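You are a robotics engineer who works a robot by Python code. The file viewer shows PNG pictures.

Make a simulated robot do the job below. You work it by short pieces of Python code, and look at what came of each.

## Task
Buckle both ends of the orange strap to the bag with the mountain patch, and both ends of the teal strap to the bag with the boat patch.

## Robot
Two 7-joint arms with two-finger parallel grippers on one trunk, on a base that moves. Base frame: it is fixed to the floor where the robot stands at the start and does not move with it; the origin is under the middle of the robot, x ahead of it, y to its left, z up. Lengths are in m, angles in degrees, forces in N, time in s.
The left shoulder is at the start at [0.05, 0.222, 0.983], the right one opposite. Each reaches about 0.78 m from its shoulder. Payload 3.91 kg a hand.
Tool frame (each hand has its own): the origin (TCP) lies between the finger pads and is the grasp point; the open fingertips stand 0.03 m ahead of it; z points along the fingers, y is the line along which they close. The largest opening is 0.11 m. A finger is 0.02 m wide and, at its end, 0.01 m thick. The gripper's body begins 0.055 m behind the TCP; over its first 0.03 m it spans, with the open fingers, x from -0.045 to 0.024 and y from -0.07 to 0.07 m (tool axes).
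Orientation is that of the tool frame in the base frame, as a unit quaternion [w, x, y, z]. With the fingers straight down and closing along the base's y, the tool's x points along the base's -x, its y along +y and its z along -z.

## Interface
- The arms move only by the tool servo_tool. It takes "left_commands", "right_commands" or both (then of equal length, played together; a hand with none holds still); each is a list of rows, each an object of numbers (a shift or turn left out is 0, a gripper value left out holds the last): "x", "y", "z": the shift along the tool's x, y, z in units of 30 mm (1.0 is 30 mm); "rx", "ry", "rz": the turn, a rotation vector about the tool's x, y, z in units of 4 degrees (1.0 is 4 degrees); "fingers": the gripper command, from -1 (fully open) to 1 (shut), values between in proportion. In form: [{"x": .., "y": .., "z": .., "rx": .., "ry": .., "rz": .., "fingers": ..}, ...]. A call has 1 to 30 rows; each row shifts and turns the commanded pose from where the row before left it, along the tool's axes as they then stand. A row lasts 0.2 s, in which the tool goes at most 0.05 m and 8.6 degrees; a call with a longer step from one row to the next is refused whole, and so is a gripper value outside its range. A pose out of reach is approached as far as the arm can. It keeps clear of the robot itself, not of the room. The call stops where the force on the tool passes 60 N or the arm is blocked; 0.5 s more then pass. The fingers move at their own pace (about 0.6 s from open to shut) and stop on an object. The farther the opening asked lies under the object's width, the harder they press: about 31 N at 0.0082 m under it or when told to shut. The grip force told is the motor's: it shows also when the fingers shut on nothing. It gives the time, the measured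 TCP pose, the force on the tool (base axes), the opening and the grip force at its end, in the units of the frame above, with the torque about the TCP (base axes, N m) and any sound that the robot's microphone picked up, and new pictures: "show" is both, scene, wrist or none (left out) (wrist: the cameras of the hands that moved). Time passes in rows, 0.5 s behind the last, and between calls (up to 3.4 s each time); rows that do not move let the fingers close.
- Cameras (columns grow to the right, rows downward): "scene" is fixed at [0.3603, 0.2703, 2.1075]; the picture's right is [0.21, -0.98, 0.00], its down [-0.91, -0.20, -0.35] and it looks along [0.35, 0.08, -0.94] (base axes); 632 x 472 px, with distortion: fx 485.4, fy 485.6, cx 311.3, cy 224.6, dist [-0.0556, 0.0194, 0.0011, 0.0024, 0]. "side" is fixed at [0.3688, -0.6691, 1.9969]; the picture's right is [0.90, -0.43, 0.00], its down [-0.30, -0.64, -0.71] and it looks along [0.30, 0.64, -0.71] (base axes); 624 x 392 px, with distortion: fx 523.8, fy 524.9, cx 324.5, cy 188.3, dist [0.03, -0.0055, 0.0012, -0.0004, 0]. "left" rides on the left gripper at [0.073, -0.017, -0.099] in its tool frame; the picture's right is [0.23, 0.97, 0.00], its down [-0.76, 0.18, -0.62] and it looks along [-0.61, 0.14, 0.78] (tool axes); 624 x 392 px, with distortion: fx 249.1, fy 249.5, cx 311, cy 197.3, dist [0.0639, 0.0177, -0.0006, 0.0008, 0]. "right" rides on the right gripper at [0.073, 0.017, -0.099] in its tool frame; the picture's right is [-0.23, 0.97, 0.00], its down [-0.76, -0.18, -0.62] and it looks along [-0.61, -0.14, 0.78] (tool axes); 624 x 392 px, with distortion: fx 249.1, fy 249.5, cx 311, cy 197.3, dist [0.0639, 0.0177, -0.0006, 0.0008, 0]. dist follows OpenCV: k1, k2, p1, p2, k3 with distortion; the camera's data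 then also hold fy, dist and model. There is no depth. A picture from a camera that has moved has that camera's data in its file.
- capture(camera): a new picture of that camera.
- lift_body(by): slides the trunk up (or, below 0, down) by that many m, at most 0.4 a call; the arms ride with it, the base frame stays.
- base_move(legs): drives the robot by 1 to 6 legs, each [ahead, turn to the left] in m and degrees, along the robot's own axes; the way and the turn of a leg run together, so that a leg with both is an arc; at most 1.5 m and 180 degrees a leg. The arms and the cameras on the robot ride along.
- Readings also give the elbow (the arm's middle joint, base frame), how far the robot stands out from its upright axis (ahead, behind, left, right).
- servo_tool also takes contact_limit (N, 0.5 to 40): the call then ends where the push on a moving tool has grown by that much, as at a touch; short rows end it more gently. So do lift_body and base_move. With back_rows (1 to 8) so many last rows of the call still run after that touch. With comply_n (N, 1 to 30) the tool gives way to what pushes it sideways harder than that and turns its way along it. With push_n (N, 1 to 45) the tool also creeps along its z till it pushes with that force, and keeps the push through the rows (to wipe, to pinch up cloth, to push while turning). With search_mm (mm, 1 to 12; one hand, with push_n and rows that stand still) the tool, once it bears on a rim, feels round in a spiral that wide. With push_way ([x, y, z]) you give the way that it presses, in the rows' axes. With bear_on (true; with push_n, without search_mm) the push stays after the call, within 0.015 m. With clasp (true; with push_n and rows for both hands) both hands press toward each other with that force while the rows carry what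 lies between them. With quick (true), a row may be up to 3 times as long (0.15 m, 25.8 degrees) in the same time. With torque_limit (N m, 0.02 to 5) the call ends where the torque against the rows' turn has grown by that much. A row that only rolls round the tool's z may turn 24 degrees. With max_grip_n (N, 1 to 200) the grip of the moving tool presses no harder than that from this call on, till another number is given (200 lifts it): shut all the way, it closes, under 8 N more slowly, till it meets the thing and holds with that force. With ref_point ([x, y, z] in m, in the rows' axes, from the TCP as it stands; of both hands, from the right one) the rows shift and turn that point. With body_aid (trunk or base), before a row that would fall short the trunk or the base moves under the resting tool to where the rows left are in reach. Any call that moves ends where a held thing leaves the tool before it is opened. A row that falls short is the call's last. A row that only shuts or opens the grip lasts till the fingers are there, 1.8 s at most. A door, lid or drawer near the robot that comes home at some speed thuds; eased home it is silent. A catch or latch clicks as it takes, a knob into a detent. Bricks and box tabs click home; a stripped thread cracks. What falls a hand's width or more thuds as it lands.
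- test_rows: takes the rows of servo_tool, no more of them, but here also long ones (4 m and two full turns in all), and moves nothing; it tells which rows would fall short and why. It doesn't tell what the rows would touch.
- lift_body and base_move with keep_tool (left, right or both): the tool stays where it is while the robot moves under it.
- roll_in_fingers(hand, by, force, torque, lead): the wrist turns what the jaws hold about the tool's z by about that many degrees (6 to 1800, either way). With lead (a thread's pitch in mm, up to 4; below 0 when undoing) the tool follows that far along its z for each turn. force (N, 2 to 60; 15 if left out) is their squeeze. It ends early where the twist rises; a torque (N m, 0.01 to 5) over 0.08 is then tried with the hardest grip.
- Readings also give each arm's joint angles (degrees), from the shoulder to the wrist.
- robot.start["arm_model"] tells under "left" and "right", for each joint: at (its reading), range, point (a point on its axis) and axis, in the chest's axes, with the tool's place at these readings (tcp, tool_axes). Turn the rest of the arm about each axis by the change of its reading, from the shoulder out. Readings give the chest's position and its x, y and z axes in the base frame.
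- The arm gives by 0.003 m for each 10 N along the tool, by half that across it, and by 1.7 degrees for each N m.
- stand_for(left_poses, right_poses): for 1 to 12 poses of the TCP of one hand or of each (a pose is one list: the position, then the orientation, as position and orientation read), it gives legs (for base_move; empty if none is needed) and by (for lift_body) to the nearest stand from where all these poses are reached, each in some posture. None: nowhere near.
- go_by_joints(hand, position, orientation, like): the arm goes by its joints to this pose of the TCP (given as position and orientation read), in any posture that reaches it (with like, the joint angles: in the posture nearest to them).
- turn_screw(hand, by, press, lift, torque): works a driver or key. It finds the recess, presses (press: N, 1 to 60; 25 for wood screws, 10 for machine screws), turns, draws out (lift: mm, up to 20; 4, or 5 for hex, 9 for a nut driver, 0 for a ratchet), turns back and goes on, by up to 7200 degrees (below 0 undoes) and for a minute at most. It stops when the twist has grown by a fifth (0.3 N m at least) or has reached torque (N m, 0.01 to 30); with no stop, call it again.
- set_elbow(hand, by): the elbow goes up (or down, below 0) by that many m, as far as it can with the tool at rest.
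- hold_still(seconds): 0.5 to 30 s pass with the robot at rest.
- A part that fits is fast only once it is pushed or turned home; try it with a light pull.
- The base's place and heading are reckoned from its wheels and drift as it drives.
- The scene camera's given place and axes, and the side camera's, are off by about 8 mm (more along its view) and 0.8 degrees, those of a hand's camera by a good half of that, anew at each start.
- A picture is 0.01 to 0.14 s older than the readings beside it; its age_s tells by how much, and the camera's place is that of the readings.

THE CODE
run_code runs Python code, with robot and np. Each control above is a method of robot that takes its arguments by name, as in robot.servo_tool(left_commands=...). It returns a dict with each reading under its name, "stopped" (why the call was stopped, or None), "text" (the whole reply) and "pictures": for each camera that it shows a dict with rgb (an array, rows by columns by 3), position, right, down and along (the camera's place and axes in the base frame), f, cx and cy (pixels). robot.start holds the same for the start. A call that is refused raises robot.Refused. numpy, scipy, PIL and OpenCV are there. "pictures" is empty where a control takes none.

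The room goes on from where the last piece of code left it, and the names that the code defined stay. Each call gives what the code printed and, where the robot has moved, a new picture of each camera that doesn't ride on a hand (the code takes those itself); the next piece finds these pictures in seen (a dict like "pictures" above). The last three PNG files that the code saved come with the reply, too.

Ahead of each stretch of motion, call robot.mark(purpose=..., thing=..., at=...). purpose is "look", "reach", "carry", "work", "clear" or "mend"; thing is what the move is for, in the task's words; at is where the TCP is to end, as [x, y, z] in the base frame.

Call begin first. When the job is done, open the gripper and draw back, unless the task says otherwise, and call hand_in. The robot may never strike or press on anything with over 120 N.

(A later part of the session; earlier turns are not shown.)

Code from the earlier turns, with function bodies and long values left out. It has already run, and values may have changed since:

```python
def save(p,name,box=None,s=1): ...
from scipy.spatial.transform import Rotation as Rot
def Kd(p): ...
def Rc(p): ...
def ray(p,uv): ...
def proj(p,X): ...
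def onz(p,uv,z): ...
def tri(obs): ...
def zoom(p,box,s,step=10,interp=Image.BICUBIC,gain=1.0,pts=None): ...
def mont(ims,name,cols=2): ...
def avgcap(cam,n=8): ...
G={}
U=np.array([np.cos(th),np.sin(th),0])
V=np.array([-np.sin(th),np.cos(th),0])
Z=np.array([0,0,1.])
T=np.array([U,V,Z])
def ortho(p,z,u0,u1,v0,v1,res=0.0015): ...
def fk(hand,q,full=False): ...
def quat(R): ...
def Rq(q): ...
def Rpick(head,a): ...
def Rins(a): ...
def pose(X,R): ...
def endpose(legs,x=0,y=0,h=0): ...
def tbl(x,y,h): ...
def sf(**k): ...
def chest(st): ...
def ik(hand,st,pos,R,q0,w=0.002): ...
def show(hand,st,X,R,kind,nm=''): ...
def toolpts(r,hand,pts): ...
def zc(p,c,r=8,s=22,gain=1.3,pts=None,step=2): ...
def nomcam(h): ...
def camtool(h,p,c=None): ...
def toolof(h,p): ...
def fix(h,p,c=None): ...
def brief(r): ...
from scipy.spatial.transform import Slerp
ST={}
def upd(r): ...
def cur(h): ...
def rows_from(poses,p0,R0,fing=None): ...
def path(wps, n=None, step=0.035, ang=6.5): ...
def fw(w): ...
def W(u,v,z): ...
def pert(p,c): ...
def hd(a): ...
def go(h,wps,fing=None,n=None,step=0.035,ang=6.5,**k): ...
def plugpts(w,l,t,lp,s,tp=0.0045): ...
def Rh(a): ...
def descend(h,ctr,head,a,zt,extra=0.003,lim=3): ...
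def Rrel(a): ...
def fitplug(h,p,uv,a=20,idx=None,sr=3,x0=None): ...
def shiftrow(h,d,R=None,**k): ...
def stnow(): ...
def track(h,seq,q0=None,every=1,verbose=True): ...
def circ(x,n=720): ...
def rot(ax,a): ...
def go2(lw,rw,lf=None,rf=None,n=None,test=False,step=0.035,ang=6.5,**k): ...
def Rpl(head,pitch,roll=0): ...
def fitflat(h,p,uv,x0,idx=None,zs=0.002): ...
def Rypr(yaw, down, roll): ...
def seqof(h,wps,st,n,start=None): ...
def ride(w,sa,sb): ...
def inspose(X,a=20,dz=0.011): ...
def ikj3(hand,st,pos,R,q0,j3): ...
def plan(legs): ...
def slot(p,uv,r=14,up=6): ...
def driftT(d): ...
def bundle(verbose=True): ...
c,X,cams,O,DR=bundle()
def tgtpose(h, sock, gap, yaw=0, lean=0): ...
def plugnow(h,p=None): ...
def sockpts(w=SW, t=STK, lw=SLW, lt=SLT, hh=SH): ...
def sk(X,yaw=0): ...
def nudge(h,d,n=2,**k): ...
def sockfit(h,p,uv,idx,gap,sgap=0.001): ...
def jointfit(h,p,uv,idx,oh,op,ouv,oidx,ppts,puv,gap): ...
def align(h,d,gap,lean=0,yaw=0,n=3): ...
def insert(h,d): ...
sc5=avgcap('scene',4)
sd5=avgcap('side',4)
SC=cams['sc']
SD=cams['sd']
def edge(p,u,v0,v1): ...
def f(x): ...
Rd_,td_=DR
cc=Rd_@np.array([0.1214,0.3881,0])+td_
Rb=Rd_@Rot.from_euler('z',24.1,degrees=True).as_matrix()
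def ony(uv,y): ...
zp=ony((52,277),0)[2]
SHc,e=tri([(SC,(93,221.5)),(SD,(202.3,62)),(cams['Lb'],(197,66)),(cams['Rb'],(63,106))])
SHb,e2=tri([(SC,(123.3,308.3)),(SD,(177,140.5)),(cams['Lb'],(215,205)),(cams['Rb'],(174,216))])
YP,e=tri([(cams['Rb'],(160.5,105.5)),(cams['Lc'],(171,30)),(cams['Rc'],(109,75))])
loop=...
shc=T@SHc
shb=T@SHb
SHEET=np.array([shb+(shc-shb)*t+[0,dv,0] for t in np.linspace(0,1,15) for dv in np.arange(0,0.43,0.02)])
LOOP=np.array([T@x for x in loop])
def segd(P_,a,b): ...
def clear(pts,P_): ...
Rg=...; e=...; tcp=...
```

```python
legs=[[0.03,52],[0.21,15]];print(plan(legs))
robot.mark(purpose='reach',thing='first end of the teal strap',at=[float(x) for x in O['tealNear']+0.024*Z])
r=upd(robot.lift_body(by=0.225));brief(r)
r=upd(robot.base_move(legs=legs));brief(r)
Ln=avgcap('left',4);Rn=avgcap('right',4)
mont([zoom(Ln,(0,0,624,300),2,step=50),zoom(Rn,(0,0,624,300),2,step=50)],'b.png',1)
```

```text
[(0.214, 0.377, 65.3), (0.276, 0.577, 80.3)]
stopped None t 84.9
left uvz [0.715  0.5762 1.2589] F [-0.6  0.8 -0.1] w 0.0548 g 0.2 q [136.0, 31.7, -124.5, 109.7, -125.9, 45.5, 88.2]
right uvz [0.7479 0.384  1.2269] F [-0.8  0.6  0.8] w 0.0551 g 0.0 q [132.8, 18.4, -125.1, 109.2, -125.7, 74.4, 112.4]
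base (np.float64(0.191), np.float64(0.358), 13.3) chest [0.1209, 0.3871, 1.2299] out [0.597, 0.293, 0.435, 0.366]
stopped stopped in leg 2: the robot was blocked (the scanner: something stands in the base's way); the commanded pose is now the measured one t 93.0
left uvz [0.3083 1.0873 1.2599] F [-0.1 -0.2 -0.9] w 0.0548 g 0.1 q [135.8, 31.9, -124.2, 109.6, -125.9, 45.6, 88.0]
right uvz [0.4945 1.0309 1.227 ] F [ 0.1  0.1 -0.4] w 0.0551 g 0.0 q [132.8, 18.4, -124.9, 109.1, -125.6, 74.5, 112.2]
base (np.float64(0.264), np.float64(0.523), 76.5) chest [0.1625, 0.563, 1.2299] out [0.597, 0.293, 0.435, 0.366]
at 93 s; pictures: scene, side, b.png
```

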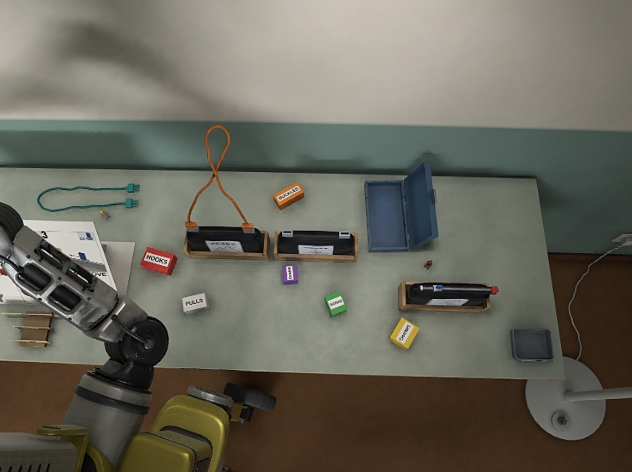

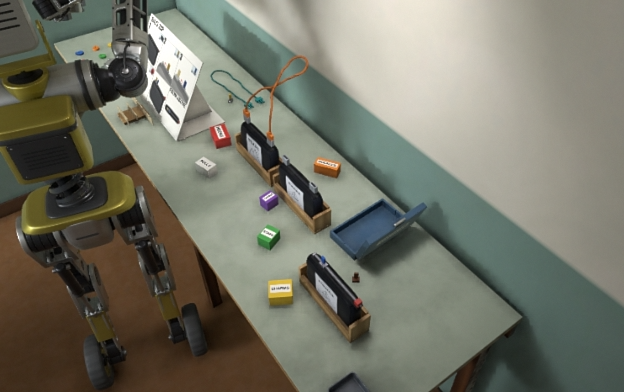

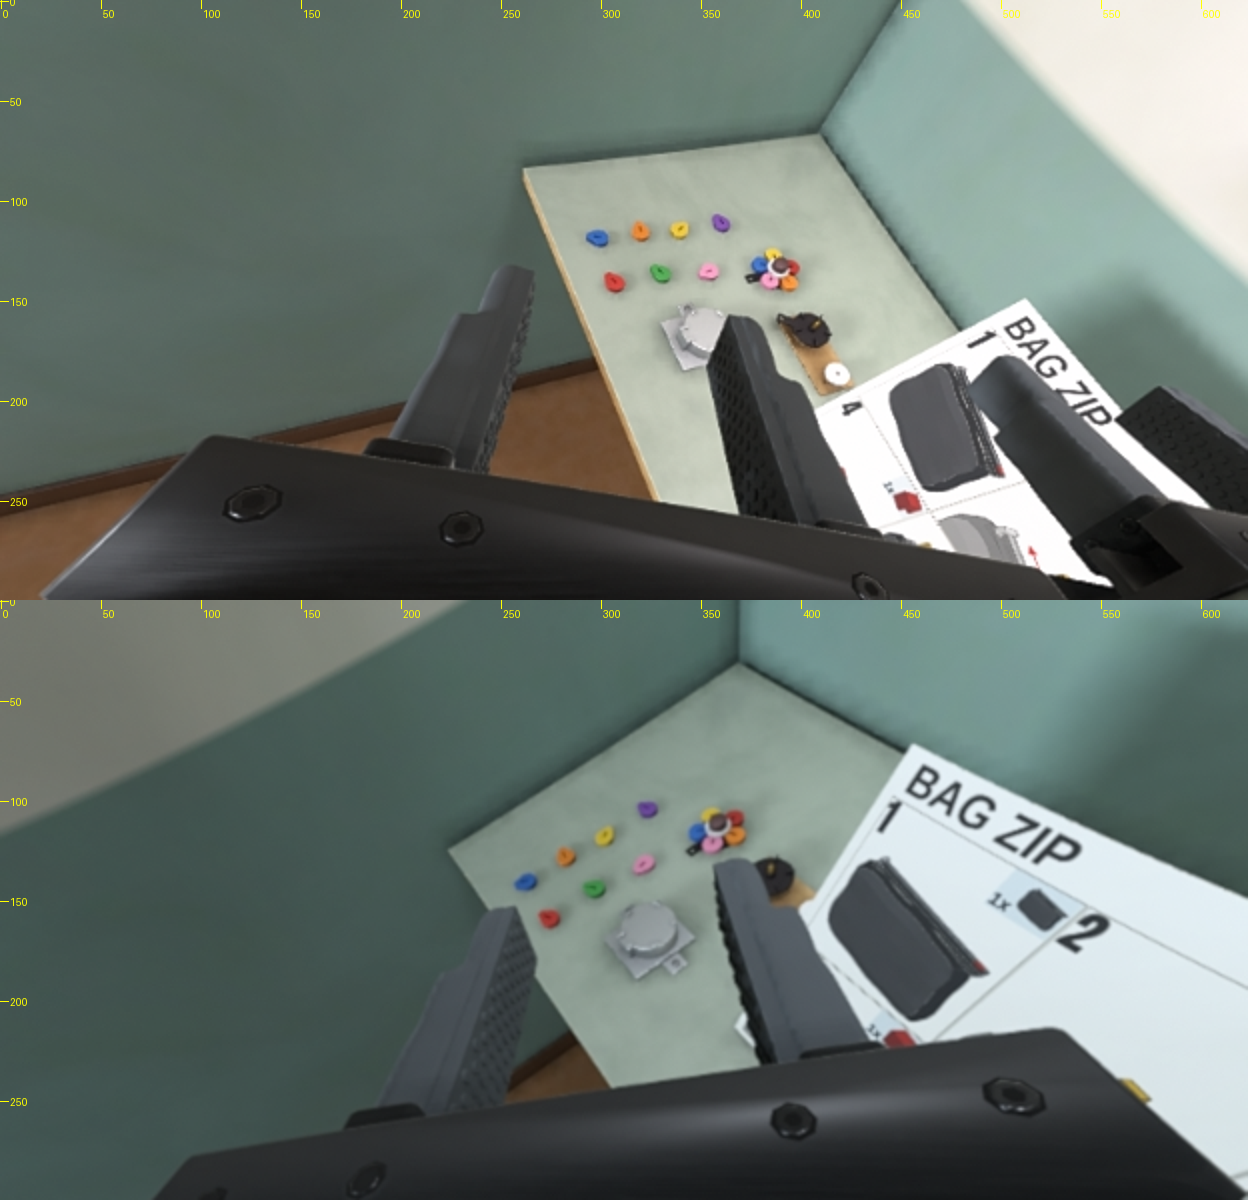

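```python
def stw():
    b=ST['robot x, y, heading'];X_=DR[0]@np.array([b[0],b[1],0])+DR[1];dh=np.degrees(np.arctan2(DR[0][1,0],DR[0][0,0]));return (X_@U,X_@V,b[2]+dh-10.8,ST['chest position'][2])
sw=stw();print(sw)
for a in (3,8):
  Rg=Rpick(-88,a);tcp=G['tealNear']-0.006*Z-0.03*Rg[:,2]
  for zc_ in (1.23,1.19,1.15):
    out=[]
    for j3 in (-90,-115,-135):
        q,e,pts=ikj3('right',sw[:3]+(zc_,),tcp,Rg,[70,65,j3,55,-85,70,-30],j3);out.append((round(e,3),int(q[3]),pts[3].round(2).tolist(),clear(pts,SHEET),clear(pts,LOOP)))
    print(a,zc_,*[tuple(map(lambda x: x if isinstance(x,list) else float(x),o)) for o in out])
print(q.round(0))
```

```text
(np.float64(0.27899168307688055), np.float64(0.5255984944468871), np.float64(76.10613802381336), 1.2299)
3 1.23 (0.0, 42.0, [0.79, 0.59, 1.15], 0.04, 0.093) (0.0, 42.0, [0.79, 0.6, 1.17], 0.04, 0.112) (0.0, 42.0, [0.79, 0.61, 1.19], 0.039, 0.131)
3 1.19 (0.0, 50.0, [0.8, 0.57, 1.14], 0.046, 0.067) (0.0, 50.0, [0.8, 0.58, 1.16], 0.046, 0.085) (0.0, 50.0, [0.8, 0.59, 1.17], 0.044, 0.105)
3 1.15 (0.0, 55.0, [0.8, 0.55, 1.11], 0.051, 0.044) (0.0, 55.0, [0.8, 0.56, 1.13], 0.05, 0.06) (0.0, 55.0, [0.8, 0.57, 1.15], 0.048, 0.078)
8 1.23 (0.0, 35.0, [0.78, 0.61, 1.15], 0.024, 0.108) (0.0, 35.0, [0.78, 0.62, 1.16], 0.025, 0.125) (0.0, 35.0, [0.78, 0.63, 1.18], 0.025, 0.143)
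8 1.19 (0.0, 45.0, [0.79, 0.59, 1.13], 0.032, 0.08) (0.0, 45.0, [0.79, 0.6, 1.15], 0.032, 0.098) (0.0, 45.0, [0.79, 0.61, 1.17], 0.031, 0.118)
8 1.15 (0.0, 51.0, [0.8, 0.57, 1.11], 0.038, 0.057) (0.0, 51.0, [0.8, 0.58, 1.13], 0.037, 0.073) (0.0, 51.0, [0.8, 0.6, 1.15], 0.035, 0.092)
[  96.   65. -135.   51.  -66.   68.  -35.]
at 93 s; pictures: none, as the robot has not moved
```

```python
Rg=Rpick(-88,5);p,R=cur('right')
sl=Slerp([0,1],Rot.from_matrix([R,Rg]))
tg=O['tealNear']-0.006*Z-0.23*Rg[:,2]
wp=[(W(0.72,0.94,1.22),sl(0.55).as_matrix()),(W(0.895,0.825,1.17),sl(0.95).as_matrix()),(tg,Rg)]
ps=path([(p,R)]+wp,step=0.036);print(len(ps),T@tg,robot.test_rows(right_commands=rows_from(ps,p,R))['text'])
o=track('right',[(stnow(),a,b) for a,b in ps],every=4);print(min(clear(x[2]+[0.015,0,0],SHEET) for x in o))
```

```text
19 [0.94406901 0.78637283 1.03304653] every row is in reach
right [ 0.26  0.52 76.5   1.23] e0.000 [ 134.   22. -125.  110. -124.   72.  109.] elb [0.63 0.7  1.42] wr [0.43 0.87 1.31]
right [ 0.26  0.52 76.5   1.23] e0.000 [ 140.   48. -129.  108. -100.   63.   63.] elb [0.73 0.61 1.39] wr [0.58 0.86 1.36]
right [ 0.26  0.52 76.5   1.23] e0.000 [ 141.   61. -129.   90.  -78.   79.   17.] elb [0.76 0.57 1.35] wr [0.74 0.85 1.39]
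right [ 0.26  0.52 76.5   1.23] e0.000 [ 137.   64. -133.   67.  -74.   95.  -16.] elb [0.77 0.56 1.32] wr [0.87 0.83 1.37]
right [ 0.26  0.52 76.5   1.23] e0.000 [ 125.   68. -137.   59.  -74.   88.  -30.] elb [0.78 0.56 1.29] wr [0.93 0.81 1.27]
right [ 0.26  0.52 76.5   1.23] e0.000 [ 118.   68. -138.   57.  -72.   82.  -32.] elb [0.78 0.57 1.27] wr [0.94 0.8  1.22]
0.153
at 93 s; pictures: scene, side
```

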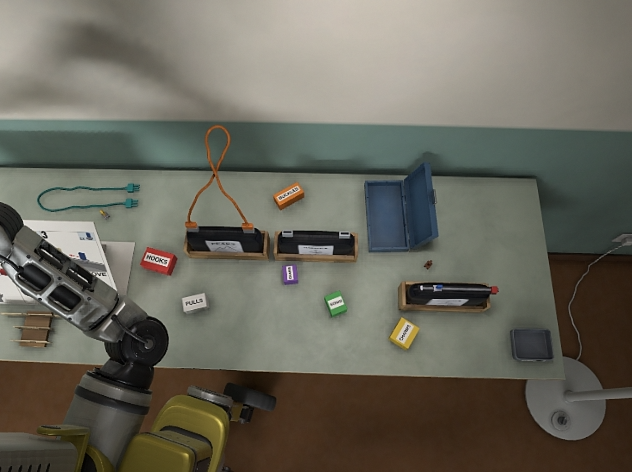

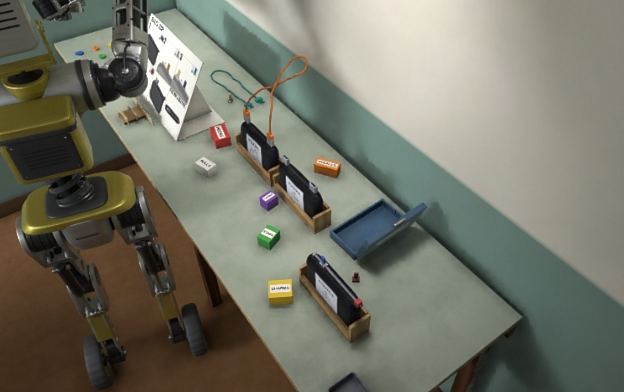

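```python
r=upd(robot.servo_tool(right_commands=rows_from(ps,p,R,fw(0.038))));brief(r);print(T@np.array(r['right_elbow']))
Ro=avgcap('right',6)
zoom(Ro,(0,0,624,300),2,step=50).save('a.png')
uv=proj(fix('right',Ro),O['tealNear'])[0];print(uv);c_=uv.astype(int)
zoom(Ro,(c_[0]-60,c_[1]-35,c_[0]+40,c_[1]+35),12,step=5).save('b.png')
```

```text
stopped None t 97.2
left uvz [0.3082 1.0872 1.2599] F [ 0.4  0.6 -0.4] w 0.0548 g 0.1 q [135.8, 31.9, -124.2, 109.6, -125.9, 45.6, 88.0]
right uvz [0.9431 0.7873 1.034 ] F [0.1 0.3 0.4] w 0.0379 g 0.0 q [110.7, 70.2, -124.3, 57.7, -79.1, 85.8, -30.9]
base (np.float64(0.264), np.float64(0.523), 76.5) chest [0.1625, 0.5629, 1.23] out [0.597, 0.293, 0.435, 0.656]
[0.78503411 0.56531251 1.2614    ]
[310.41821919  72.38622018]
at 97 s; pictures: scene, side, a.png, b.png
```

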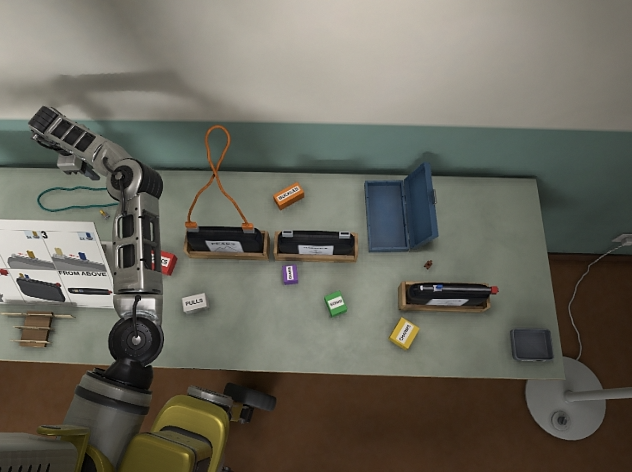

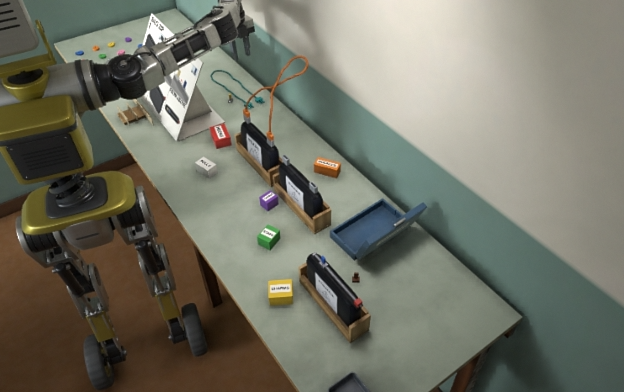

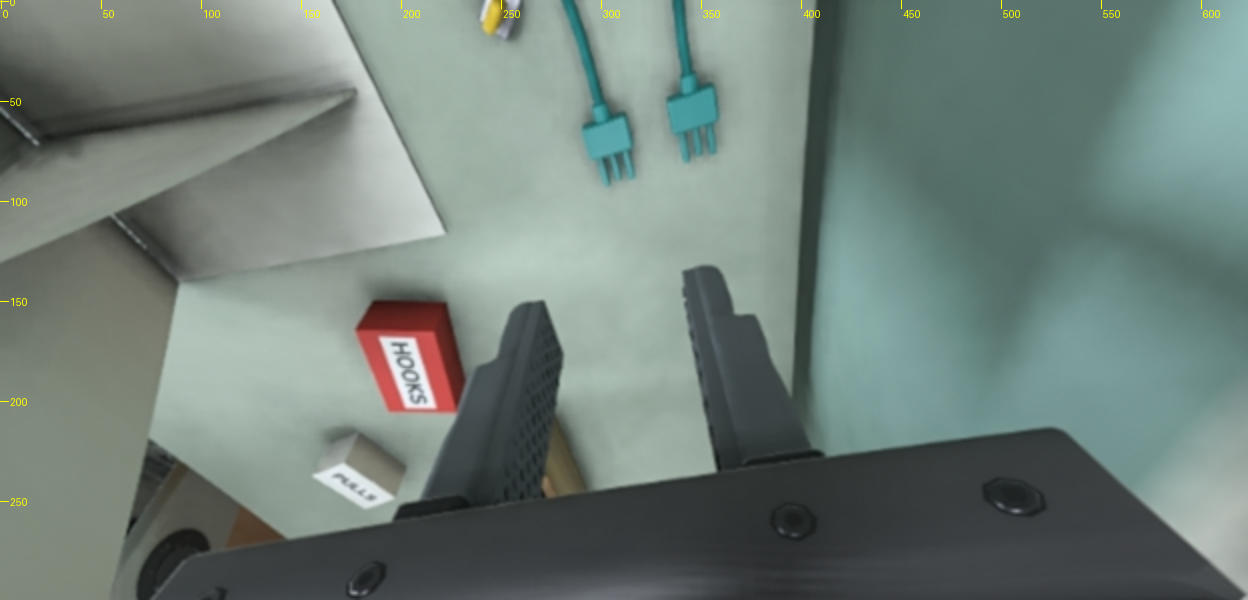

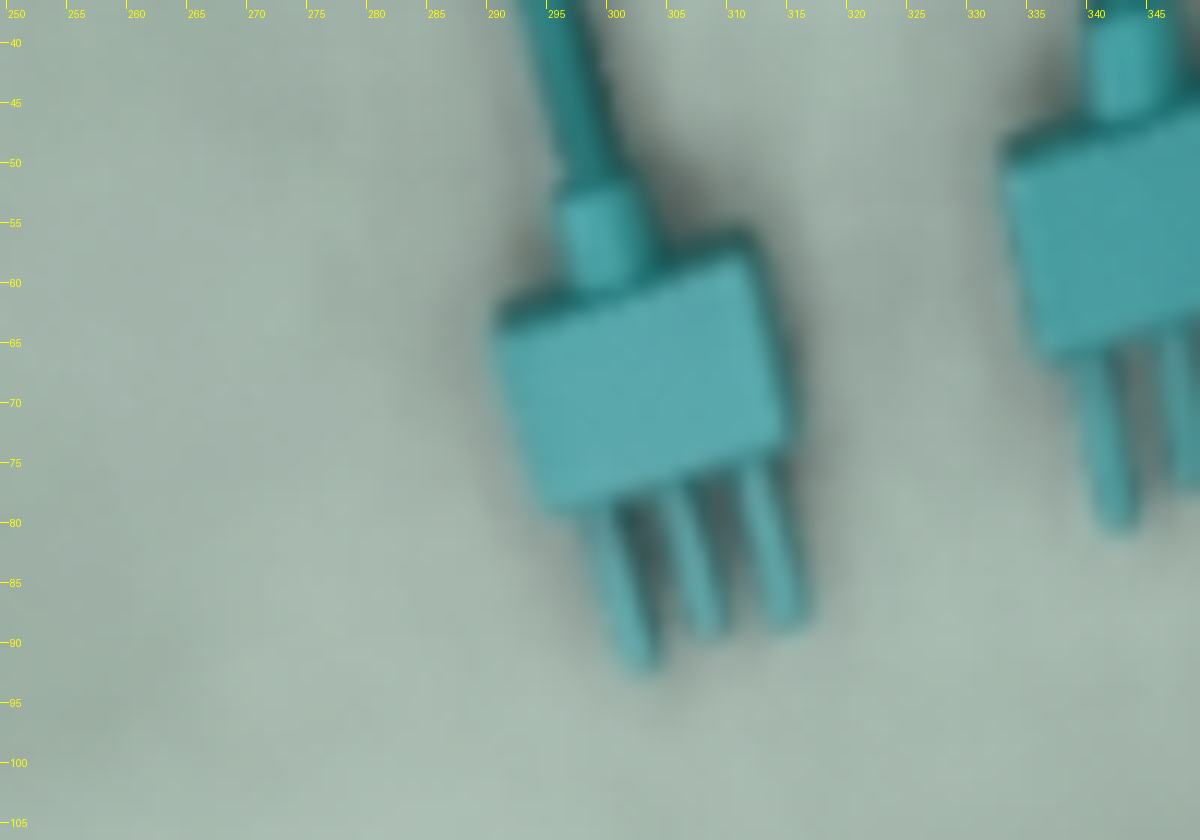

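```python
uv=[(290.3,64.2),(312.2,57.2),(316,73.8),(295,79.7),(290.6,61.4),(311.8,55.2),(303,92.8),(315.5,89)]
ctr,hdg=fitflat('right',Ro,uv,[0.94,.77,.805,-88],zs=0.001)
dd=T@(G['tealNear']-ctr);dd[2]=0;print('drift now',dd)
Rg=Rpick(hdg,5)
st=stnow()[:3]+(1.18,)
o=track('right',[(st,ctr-k*Rg[:,2],Rg) for k in (0.17,0.07,0.03)]);print([ (clear(x[2]+dd,SHEET),clear(x[2]+dd,LOOP)) for x in o])
r=upd(robot.lift_body(by=-0.05));brief(r)
r=go('right',[(ctr-0.003*hd(hdg)-0.072*Rg[:,2],Rg)],step=0.025);print(T@np.array(r['right_elbow'])+dd)
Rp2=avgcap('right',6)
zoom(Rp2,(250,85,370,190),10,step=5,gain=1.2).save('b.png')
```

```text
plug [  0.9374   0.7713   0.8052 -85.7957  -0.8939] rms 0.24
drift now [ 0.02415588 -0.00748428  0.        ]
right [ 0.26  0.52 76.5   1.18] e0.000 [ 110.   71. -124.   60.  -80.   85.  -31.] elb [0.79 0.56 1.21] wr [0.94 0.8  1.16]
right [ 0.26  0.52 76.5   1.18] e0.000 [  95.   69. -126.   57.  -73.   69.  -34.] elb [0.78 0.58 1.18] wr [0.94 0.79 1.06]
right [ 0.26  0.52 76.5   1.18] e0.000 [  87.   66. -125.   52.  -69.   64.  -36.] elb [0.78 0.59 1.16] wr [0.94 0.79 1.02]
[(np.float64(0.106), np.float64(0.104)), (np.float64(0.061), np.float64(0.088)), (np.float64(0.047), np.float64(0.086))]
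stopped None t 98.4
left uvz [0.3083 1.0874 1.2107] F [ 0.   0.  -0.4] w 0.0548 g 0.0 q [136.0, 31.9, -124.1, 109.6, -125.6, 45.5, 87.8]
right uvz [0.9434 0.7872 0.9835] F [ 0.2  0.6 -0.2] w 0.0379 g 0.0 q [111.1, 70.1, -124.7, 57.6, -78.8, 85.9, -31.0]
base (np.float64(0.264), np.float64(0.523), 76.5) chest [0.1622, 0.5638, 1.1786] out [0.597, 0.293, 0.435, 0.656]
stopped None t 100.1
left uvz [0.3089 1.0877 1.2115] F [0.3 0.6 0.1] w 0.0548 g 0.1 q [136.0, 31.9, -124.2, 109.6, -125.6, 45.6, 87.8]
right uvz [0.9357 0.7807 0.8767] F [ 0.2 -0.7  0.3] w 0.0379 g 0.1 q [94.5, 68.6, -124.5, 56.9, -74.0, 70.2, -32.9]
base (np.float64(0.264), np.float64(0.523), 76.5) chest [0.1624, 0.564, 1.1786] out [0.597, 0.293, 0.435, 0.651]
miss mm [-0.4 -0.1 -1.1] deg [-0.11 -0.14 -0.14]
[0.8126179  0.57152858 1.1764    ]
at 100 s; pictures: scene, side, b.png
```

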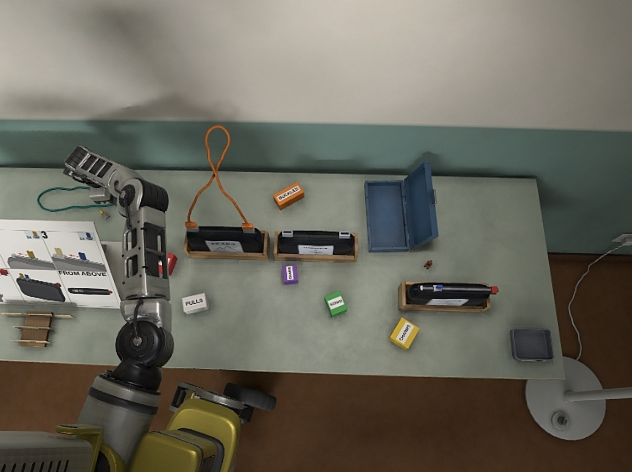

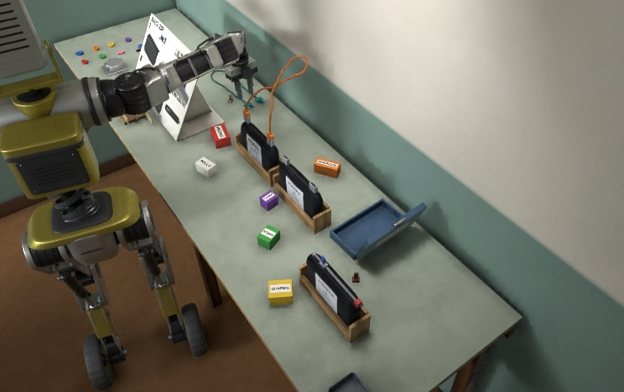

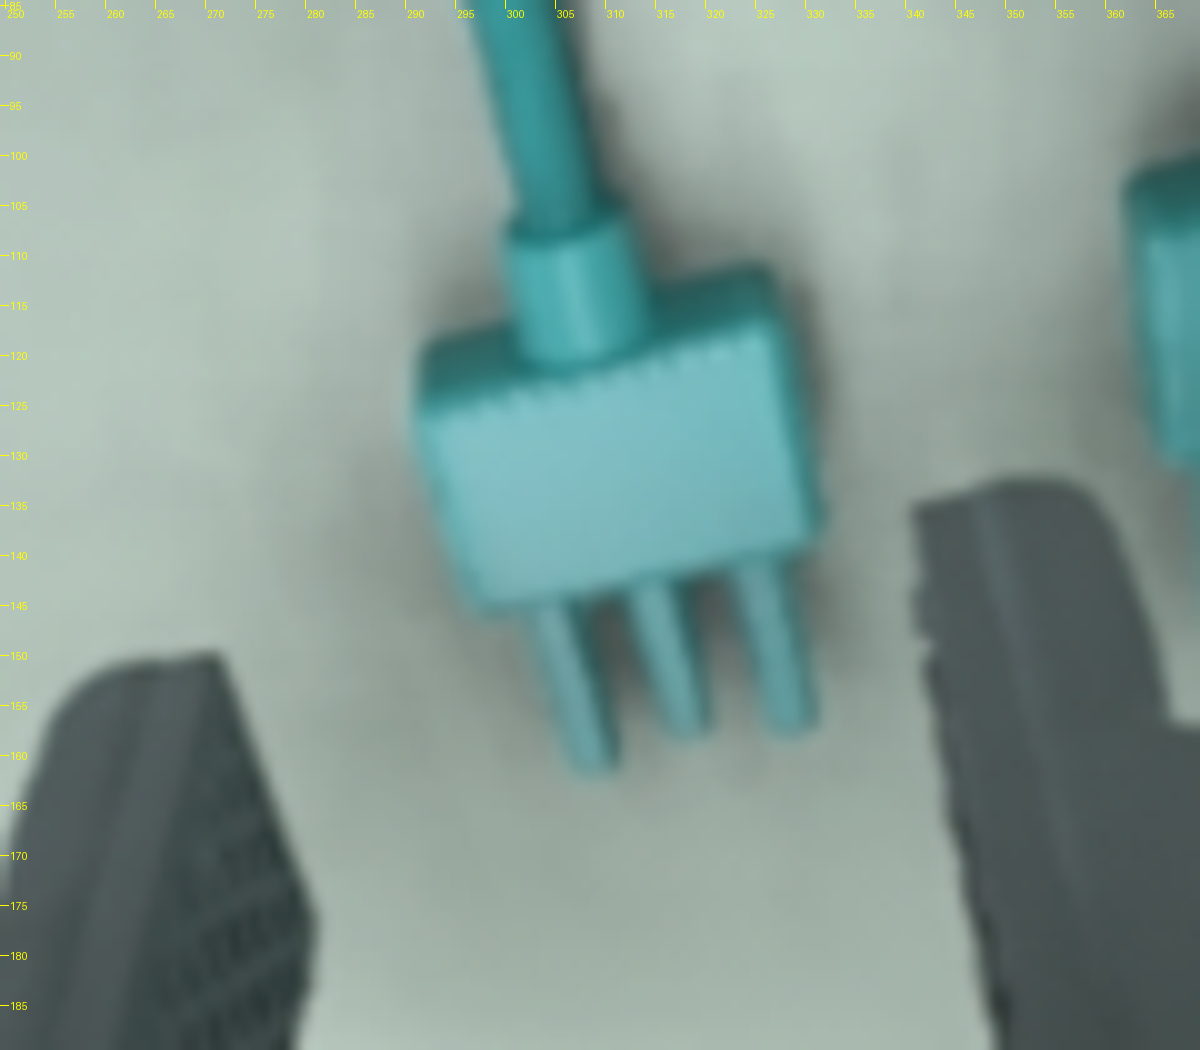

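```python
uv=[(290.6,125.6),(327.7,116.3),(332.6,139),(297,146.7),(291.5,118.4),(326.7,110),(309,162.2),(329,158.2)]
ctr,hdg=fitflat('right',Rp2,uv,[0.937,.771,.805,-86],zs=0.001)
r=descend('right',ctr-0.0015*hd(hdg),hdg,5,0.8003)
Rq2=avgcap('right',6);zoom(Rq2,(245,115,365,215),10,step=5,gain=1.3).save('a.png')
```

```text
plug [ 9.3820e-01  7.7260e-01  8.0410e-01 -8.5563e+01  1.5200e-02] rms 0.36
stopped stopped in row 13 (right hand): the force on the tool changed by as much as was asked; the commanded pose now lies on the row's line, as far along as the tool got t 103.8
left uvz [0.3088 1.0877 1.2114] F [-0.   0.3 -1. ] w 0.0548 g 0.0 q [135.9, 31.9, -124.2, 109.6, -125.6, 45.6, 87.8]
right uvz [0.9358 0.7778 0.8305] F [-0.7  0.1  0.1] w 0.0379 g 0.0 q [85.4, 65.4, -123.3, 51.9, -69.5, 63.7, -36.0]
base (np.float64(0.264), np.float64(0.523), 76.5) chest [0.1623, 0.5639, 1.1786] out [0.597, 0.293, 0.435, 0.651]
rel mm [-1.5 -1.3 -0. ] [ 0.4  -0.14  0.11]
at 104 s; pictures: scene, side, a.png
```

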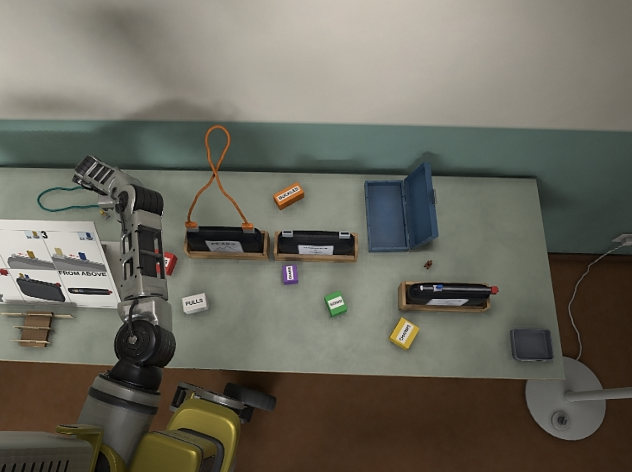

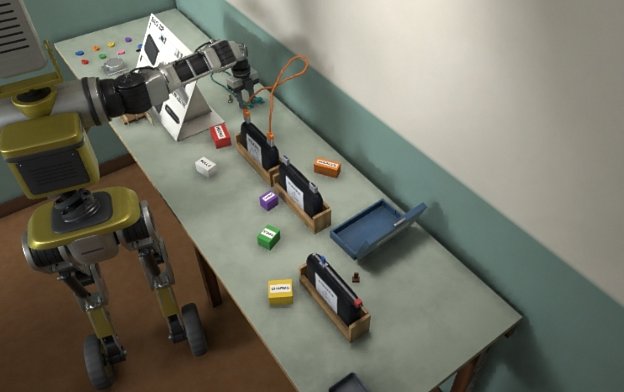

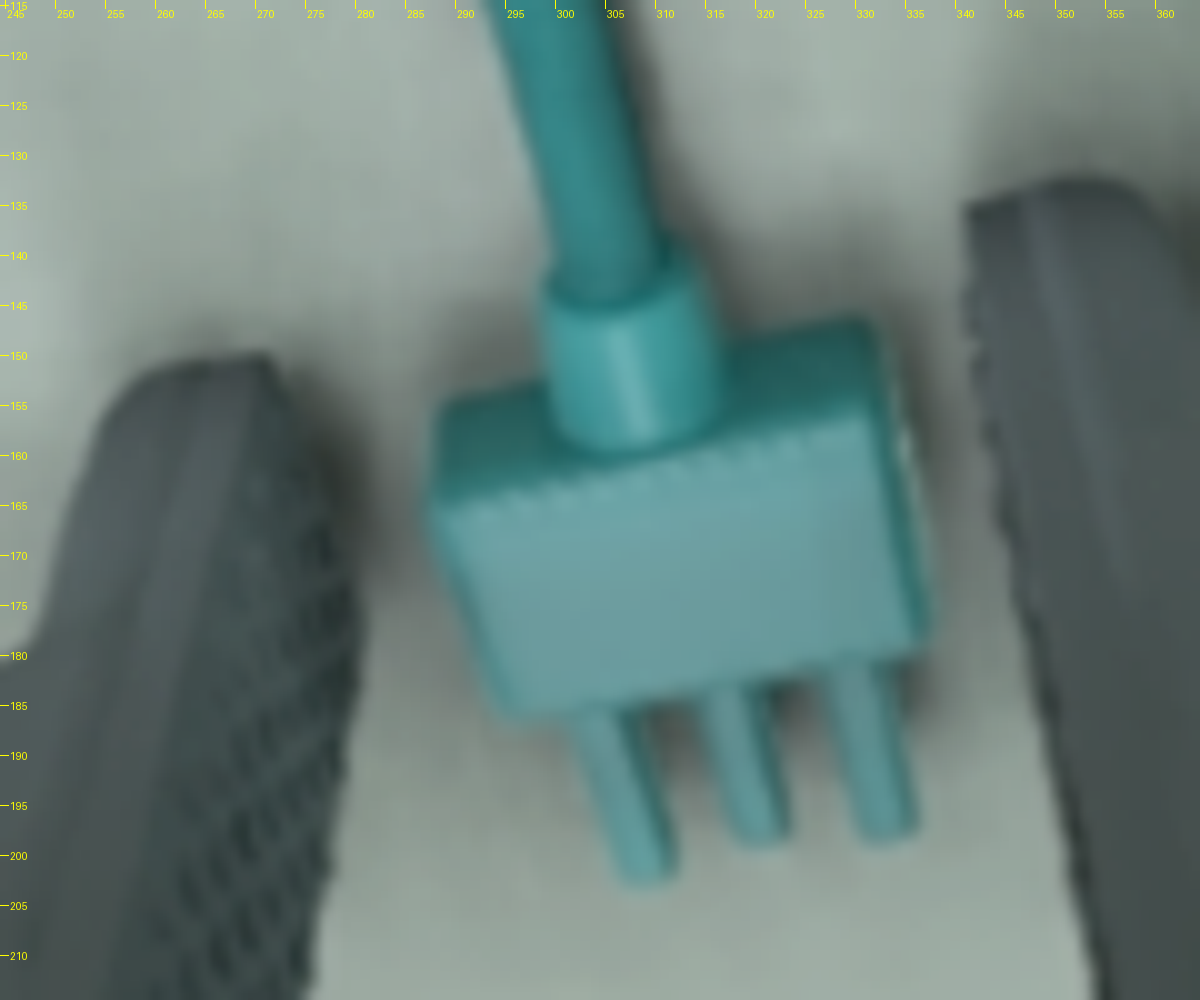

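```python
pp,RR=fitplug('right',Rq2,[(286.8,165.5),(333.3,155),(338.5,179.7),(294.3,187.5),(288.2,154.2),(332,145.3),(309.2,203.3),(333.3,198.8)],a=5,sr=0.5)
off=Rrel(5).T@(pp-[0,0,.03])
d=Rh(hdg)@np.array([np.clip(off[0]-0.003,-.003,.003),off[1],0.0002]);print(T@d)
r=upd(robot.servo_tool(right_commands=[shiftrow('right',d),dict(fingers=1.0),dict(fingers=1.0)]));brief(r)
Rr2=avgcap('right',6);zoom(Rr2,(245,115,365,215),10,step=5,gain=1.3).save('a.png')
```

```text
plug in tool mm [-5.5  1.  27.9] from tip, plug axes [5.3 1.  2.6] rot [-0.1 -0.1 -0.2] rms 0.41 sig [0.5 0.1 0.8] [0.4 0.4 0.3]
[ 0.00112729 -0.00218189  0.0002    ]
stopped None t 104.6
left uvz [0.3088 1.0877 1.2115] F [ 0.6  0.4 -0.4] w 0.0548 g 0.1 q [136.0, 31.9, -124.2, 109.6, -125.6, 45.6, 87.8]
right uvz [0.9379 0.7758 0.8321] F [-1.   0.3  0.1] w 0.026 g 31.0 q [85.3, 65.7, -123.2, 51.8, -69.4, 63.7, -36.5]
base (np.float64(0.264), np.float64(0.523), 76.5) chest [0.1623, 0.564, 1.1786] out [0.597, 0.293, 0.435, 0.654]
at 105 s; pictures: scene, side, a.png
```

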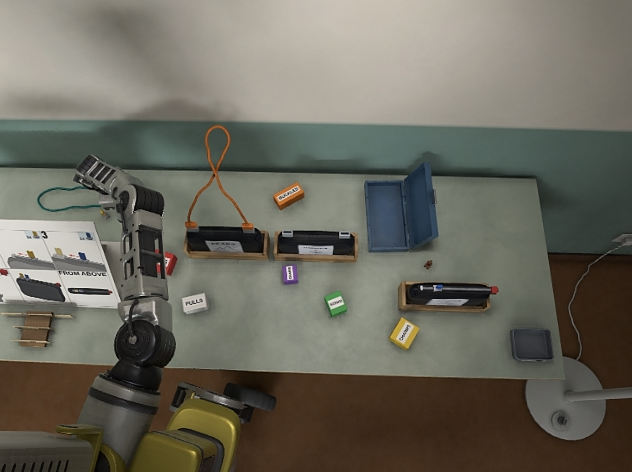

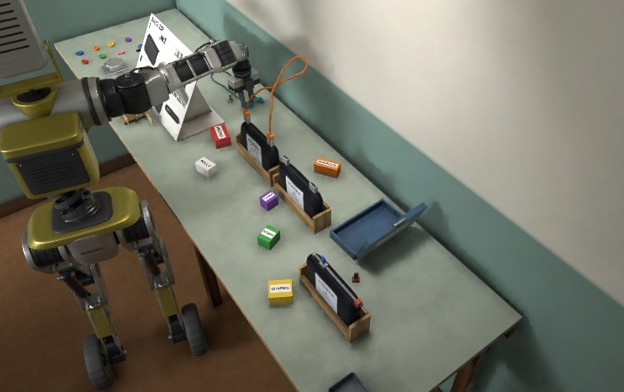

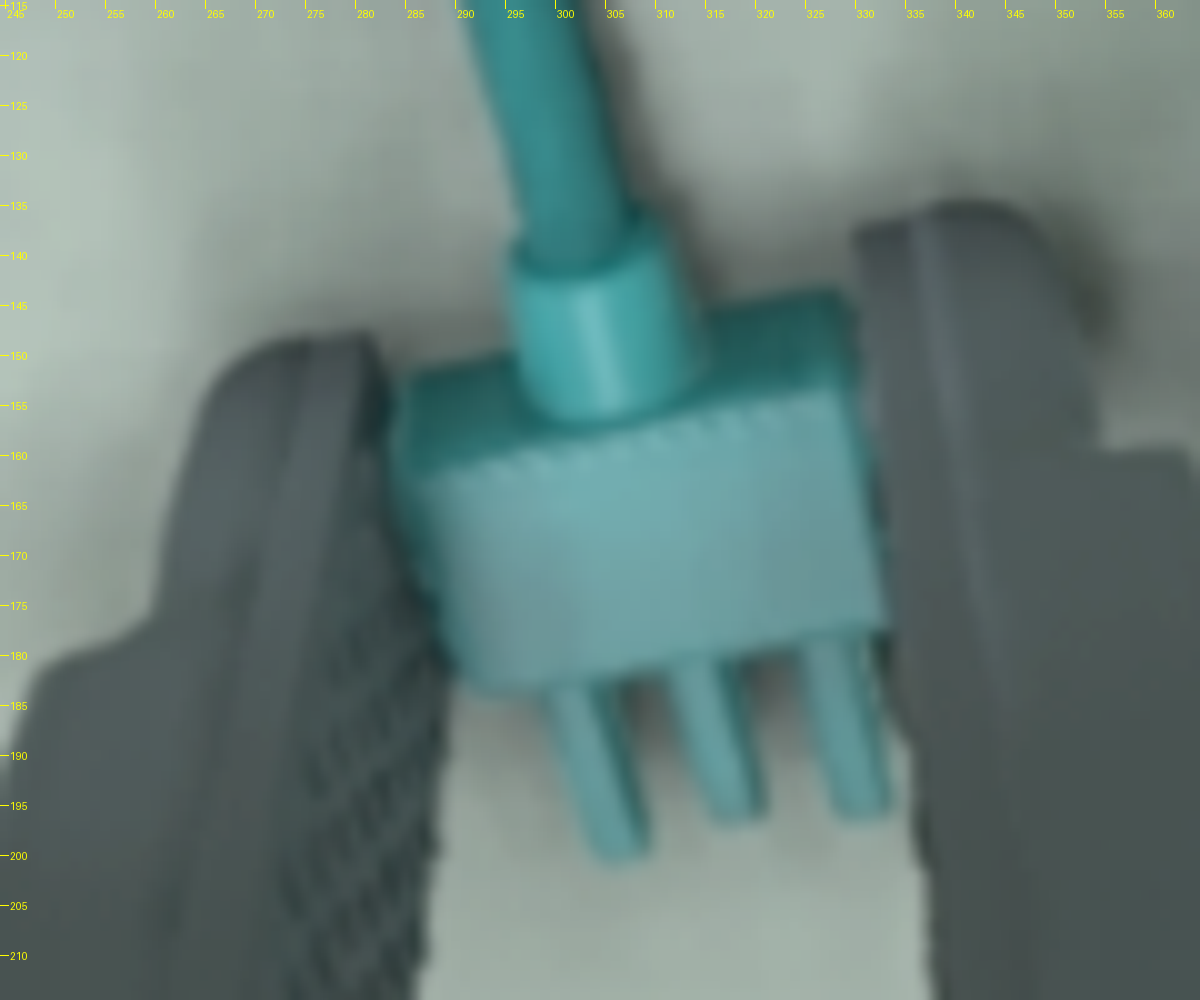

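```python
p,R=cur('right')
wp=[(W(0.948,0.776,0.90),rot(V,-3)@rot(Z,-2)@R),(W(0.965,0.765,1.02),rot(V,-12)@rot(Z,-6)@R),(W(0.968,0.755,1.13),rot(V,-18)@rot(Z,-8)@R)]
print((T@wp[-1][1]).round(2))
ps=path([(p,R)]+wp,step=0.02);print(len(ps),robot.test_rows(right_commands=rows_from(ps,p,R))['text'])
o=track('right',[(stnow(),a,b) for a,b in ps],every=5);print(min(clear(x[2]+dd,SHEET) for x in o))
robot.mark(purpose='carry',thing='first end of the teal strap',at=[float(x) for x in wp[-1][0]])
r=upd(robot.servo_tool(right_commands=rows_from(ps,p,R)));brief(r)
Rs=avgcap('right',2);sc6=avgcap('scene',2);sd6=avgcap('side',2)
mont([zoom(sc6,(0,90,200,260),4,step=20),zoom(sd6,(150,0,350,170),4,step=20)],'a.png');zoom(Rs,(0,0,624,300),2,step=50).save('b.png')
```

```text
[[ 0.08  0.95  0.3 ]
 [ 0.99 -0.06 -0.08]
 [-0.06  0.31 -0.95]]
18 every row is in reach
right [ 0.26  0.52 76.5   1.18] e0.000 [  87.   66. -123.   52.  -70.   65.  -36.] elb [0.78 0.59 1.16] wr [0.94 0.79 1.03]
right [ 0.26  0.52 76.5   1.18] e0.000 [ 103.   73. -123.   62.  -83.   75.  -28.] elb [0.79 0.55 1.19] wr [0.94 0.79 1.11]
right [ 0.26  0.52 76.5   1.18] e0.000 [ 117.   78. -120.   68.  -96.   88.  -22.] elb [0.79 0.53 1.21] wr [0.93 0.78 1.2 ]
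right [ 0.26  0.52 76.5   1.18] e0.000 [ 128.   77. -116.   69. -104.  100.  -23.] elb [0.79 0.52 1.22] wr [0.91 0.77 1.29]
right [ 0.26  0.52 76.5   1.18] e0.000 [ 131.   76. -116.   69. -105.  103.  -23.] elb [0.79 0.52 1.23] wr [0.91 0.77 1.31]
0.047
stopped None t 108.6
left uvz [0.3089 1.0877 1.2114] F [0.3 0.9 0.6] w 0.0548 g 0.1 q [136.1, 31.9, -124.1, 109.5, -125.4, 45.5, 87.6]
right uvz [0.9683 0.7553 1.1286] F [-0.1 -1.3 -0.7] w 0.026 g 31.2 q [130.4, 75.9, -115.8, 68.4, -104.8, 103.2, -23.1]
base (np.float64(0.264), np.float64(0.523), 76.5) chest [0.1638, 0.5634, 1.1775] out [0.597, 0.293, 0.435, 0.668]
at 109 s; pictures: scene, side, a.png, b.png
```

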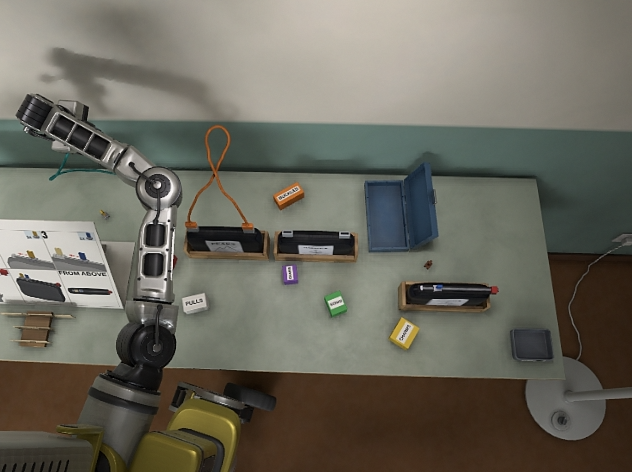

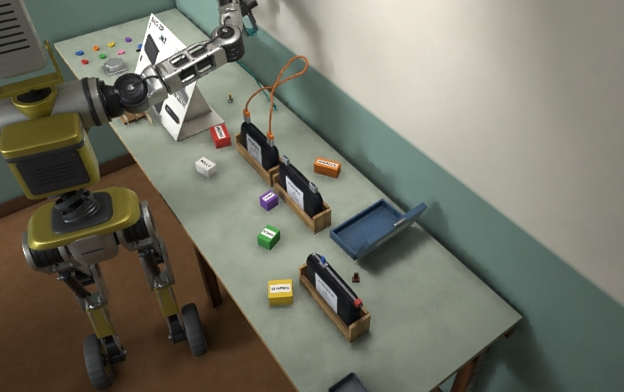

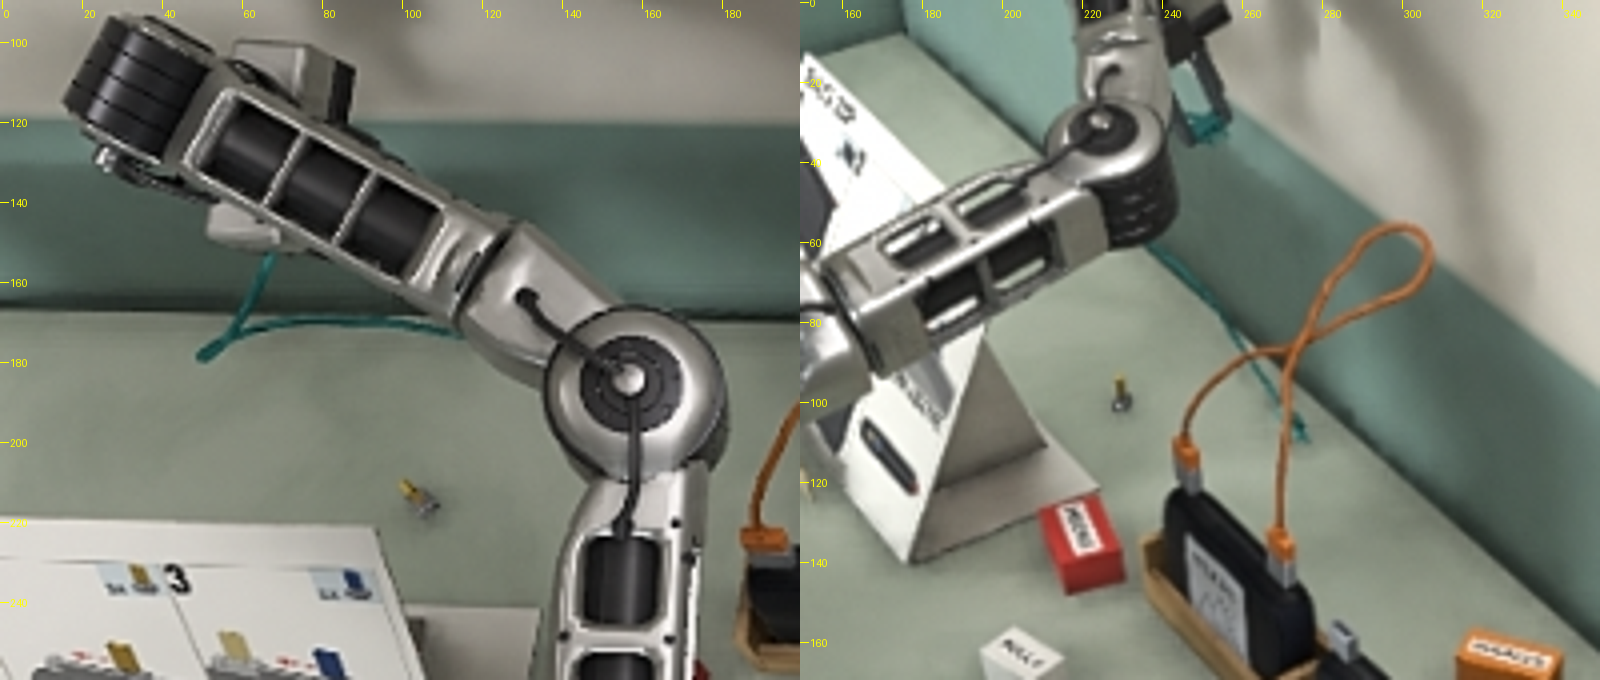

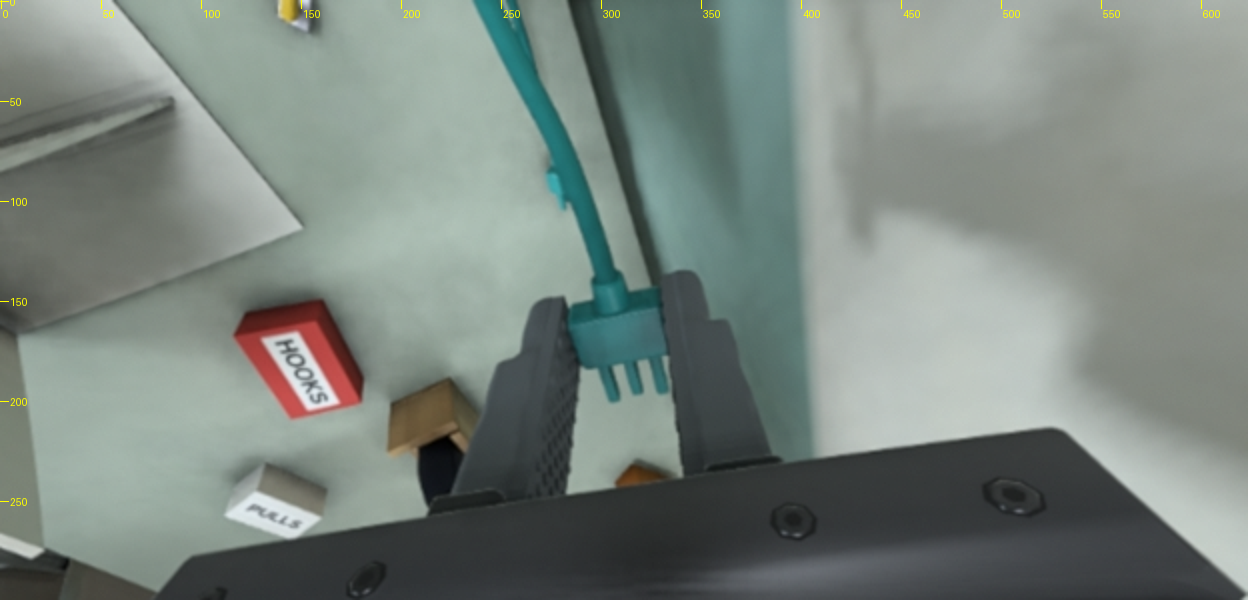

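```python
fp=tri([(SD,(274,105)),(pert(fix('right',Rs),np.r_[dd@T,0,0,0]),(279,93))]);print('free plug',T@fp[0],fp[1])
print(ST['trunk travel left (down, up)'])
def RF(x,y,z):
    b=ST['robot x, y, heading'];return np.array([b[0],b[1],0])+rot(Z,b[2])@np.array([x,y,z])
psi=stnow()[2]
p,R=cur('right');p=p+0.055*Z;st=stnow()[:3]+(1.2325,)
Rend=Rypr(psi+8,28,62);print((T@Rend).round(2))
sl=Slerp([0,1],Rot.from_matrix([R,Rend]))
rw=[(W(0.93,0.76,1.33),sl(0.18).as_matrix()),(W(0.84,0.81,1.45),sl(0.42).as_matrix()),(W(0.66,0.95,1.48),sl(0.78).as_matrix()),(RF(0.60,-0.08,1.45),Rend)]
ps=path([(p,R)]+rw,step=0.028);print(len(ps))
o=track('right',[(st,a,b) for a,b in ps],every=3)
pl,Rl=cur('left');lw=[(RF(0.49,0.13,1.23),Rypr(psi-22,28,30))]
o=track('left',[(st,a,b) for a,b in path([(pl+0.055*Z,Rl)]+lw,3)]+[(st,RF(0.57,-0.04,1.18),Rypr(psi+15,28,50))])
```

```text
free plug [1.02934349 0.68851452 0.81632222] [0.0038, 0.0038]
[-0.421, 0.061]
[[ 0.9   0.43  0.08]
 [ 0.13 -0.46  0.88]
 [ 0.41 -0.78 -0.47]]
30
right [ 0.26  0.52 76.5   1.23] e0.000 [ 131.   75. -115.   67. -104.  104.  -23.] elb [0.78 0.53 1.29] wr [0.91 0.77 1.38]
right [ 0.26  0.52 76.5   1.23] e0.000 [ 138.   70. -111.   60. -101.  112.  -21.] elb [0.78 0.54 1.32] wr [0.91 0.75 1.46]
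right [ 0.26  0.52 76.5   1.23] e0.000 [ 149.   62. -118.   51.  -92.  115.  -16.] elb [0.76 0.55 1.36] wr [0.89 0.74 1.53]
right [ 0.26  0.52 76.5   1.23] e0.000 [ 154.   50. -124.   40.  -78.  115.   -7.] elb [0.73 0.56 1.41] wr [0.86 0.74 1.6 ]
right [ 0.26  0.52 76.5   1.23] e0.000 [ 155.   47. -119.   43.  -71.  112.   11.] elb [0.72 0.57 1.42] wr [0.82 0.74 1.63]
right [ 0.26  0.52 76.5   1.23] e0.000 [ 155.   47. -116.   55.  -66.  102.   32.] elb [0.72 0.57 1.42] wr [0.76 0.76 1.63]
right [ 0.26  0.52 76.5   1.23] e0.000 [ 154.   45. -114.   64.  -65.   88.   52.] elb [0.71 0.58 1.43] wr [0.7  0.79 1.62]
right [ 0.26  0.52 76.5   1.23] e0.000 [ 152.   40. -114.   71.  -67.   76.   70.] elb [0.69 0.6  1.44] wr [0.63 0.83 1.6 ]
right [ 0.26  0.52 76.5   1.23] e0.000 [ 149.   31. -115.   72.  -72.   65.   85.] elb [0.66 0.63 1.45] wr [0.56 0.86 1.58]
right [ 0.26  0.52 76.5   1.23] e0.000 [ 146.   21. -117.   71.  -78.   57.  102.] elb [0.62 0.66 1.46] wr [0.49 0.9  1.55]
right [ 0.26  0.52 76.5   1.23] e0.000 [ 144.   16. -118.   69.  -80.   54.  108.] elb [0.6  0.68 1.46] wr [0.47 0.92 1.54]
left [ 0.26  0.52 76.5   1.23] e0.000 [ 139.   36. -128.  116. -128.   42.   79.] elb [-0.06  0.83  1.41] wr [0.21 0.92 1.34]
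left [ 0.26  0.52 76.5   1.23] e0.000 [ 143.   40. -133.  121. -129.   38.   69.] elb [-0.08  0.81  1.41] wr [0.18 0.91 1.33]
left [ 0.26  0.52 76.5   1.23] e0.000 [ 148.   43. -139.  127. -130.   34.   58.] elb [-0.1   0.8   1.42] wr [0.15 0.89 1.32]
left [ 0.26  0.52 76.5   1.23] e0.000 [ 114.   -4. -112.   81. -124.   83.   56.] elb [0.16 0.88 1.35] wr [0.44 0.9  1.27]
at 109 s; pictures: none, as the robot has not moved
```

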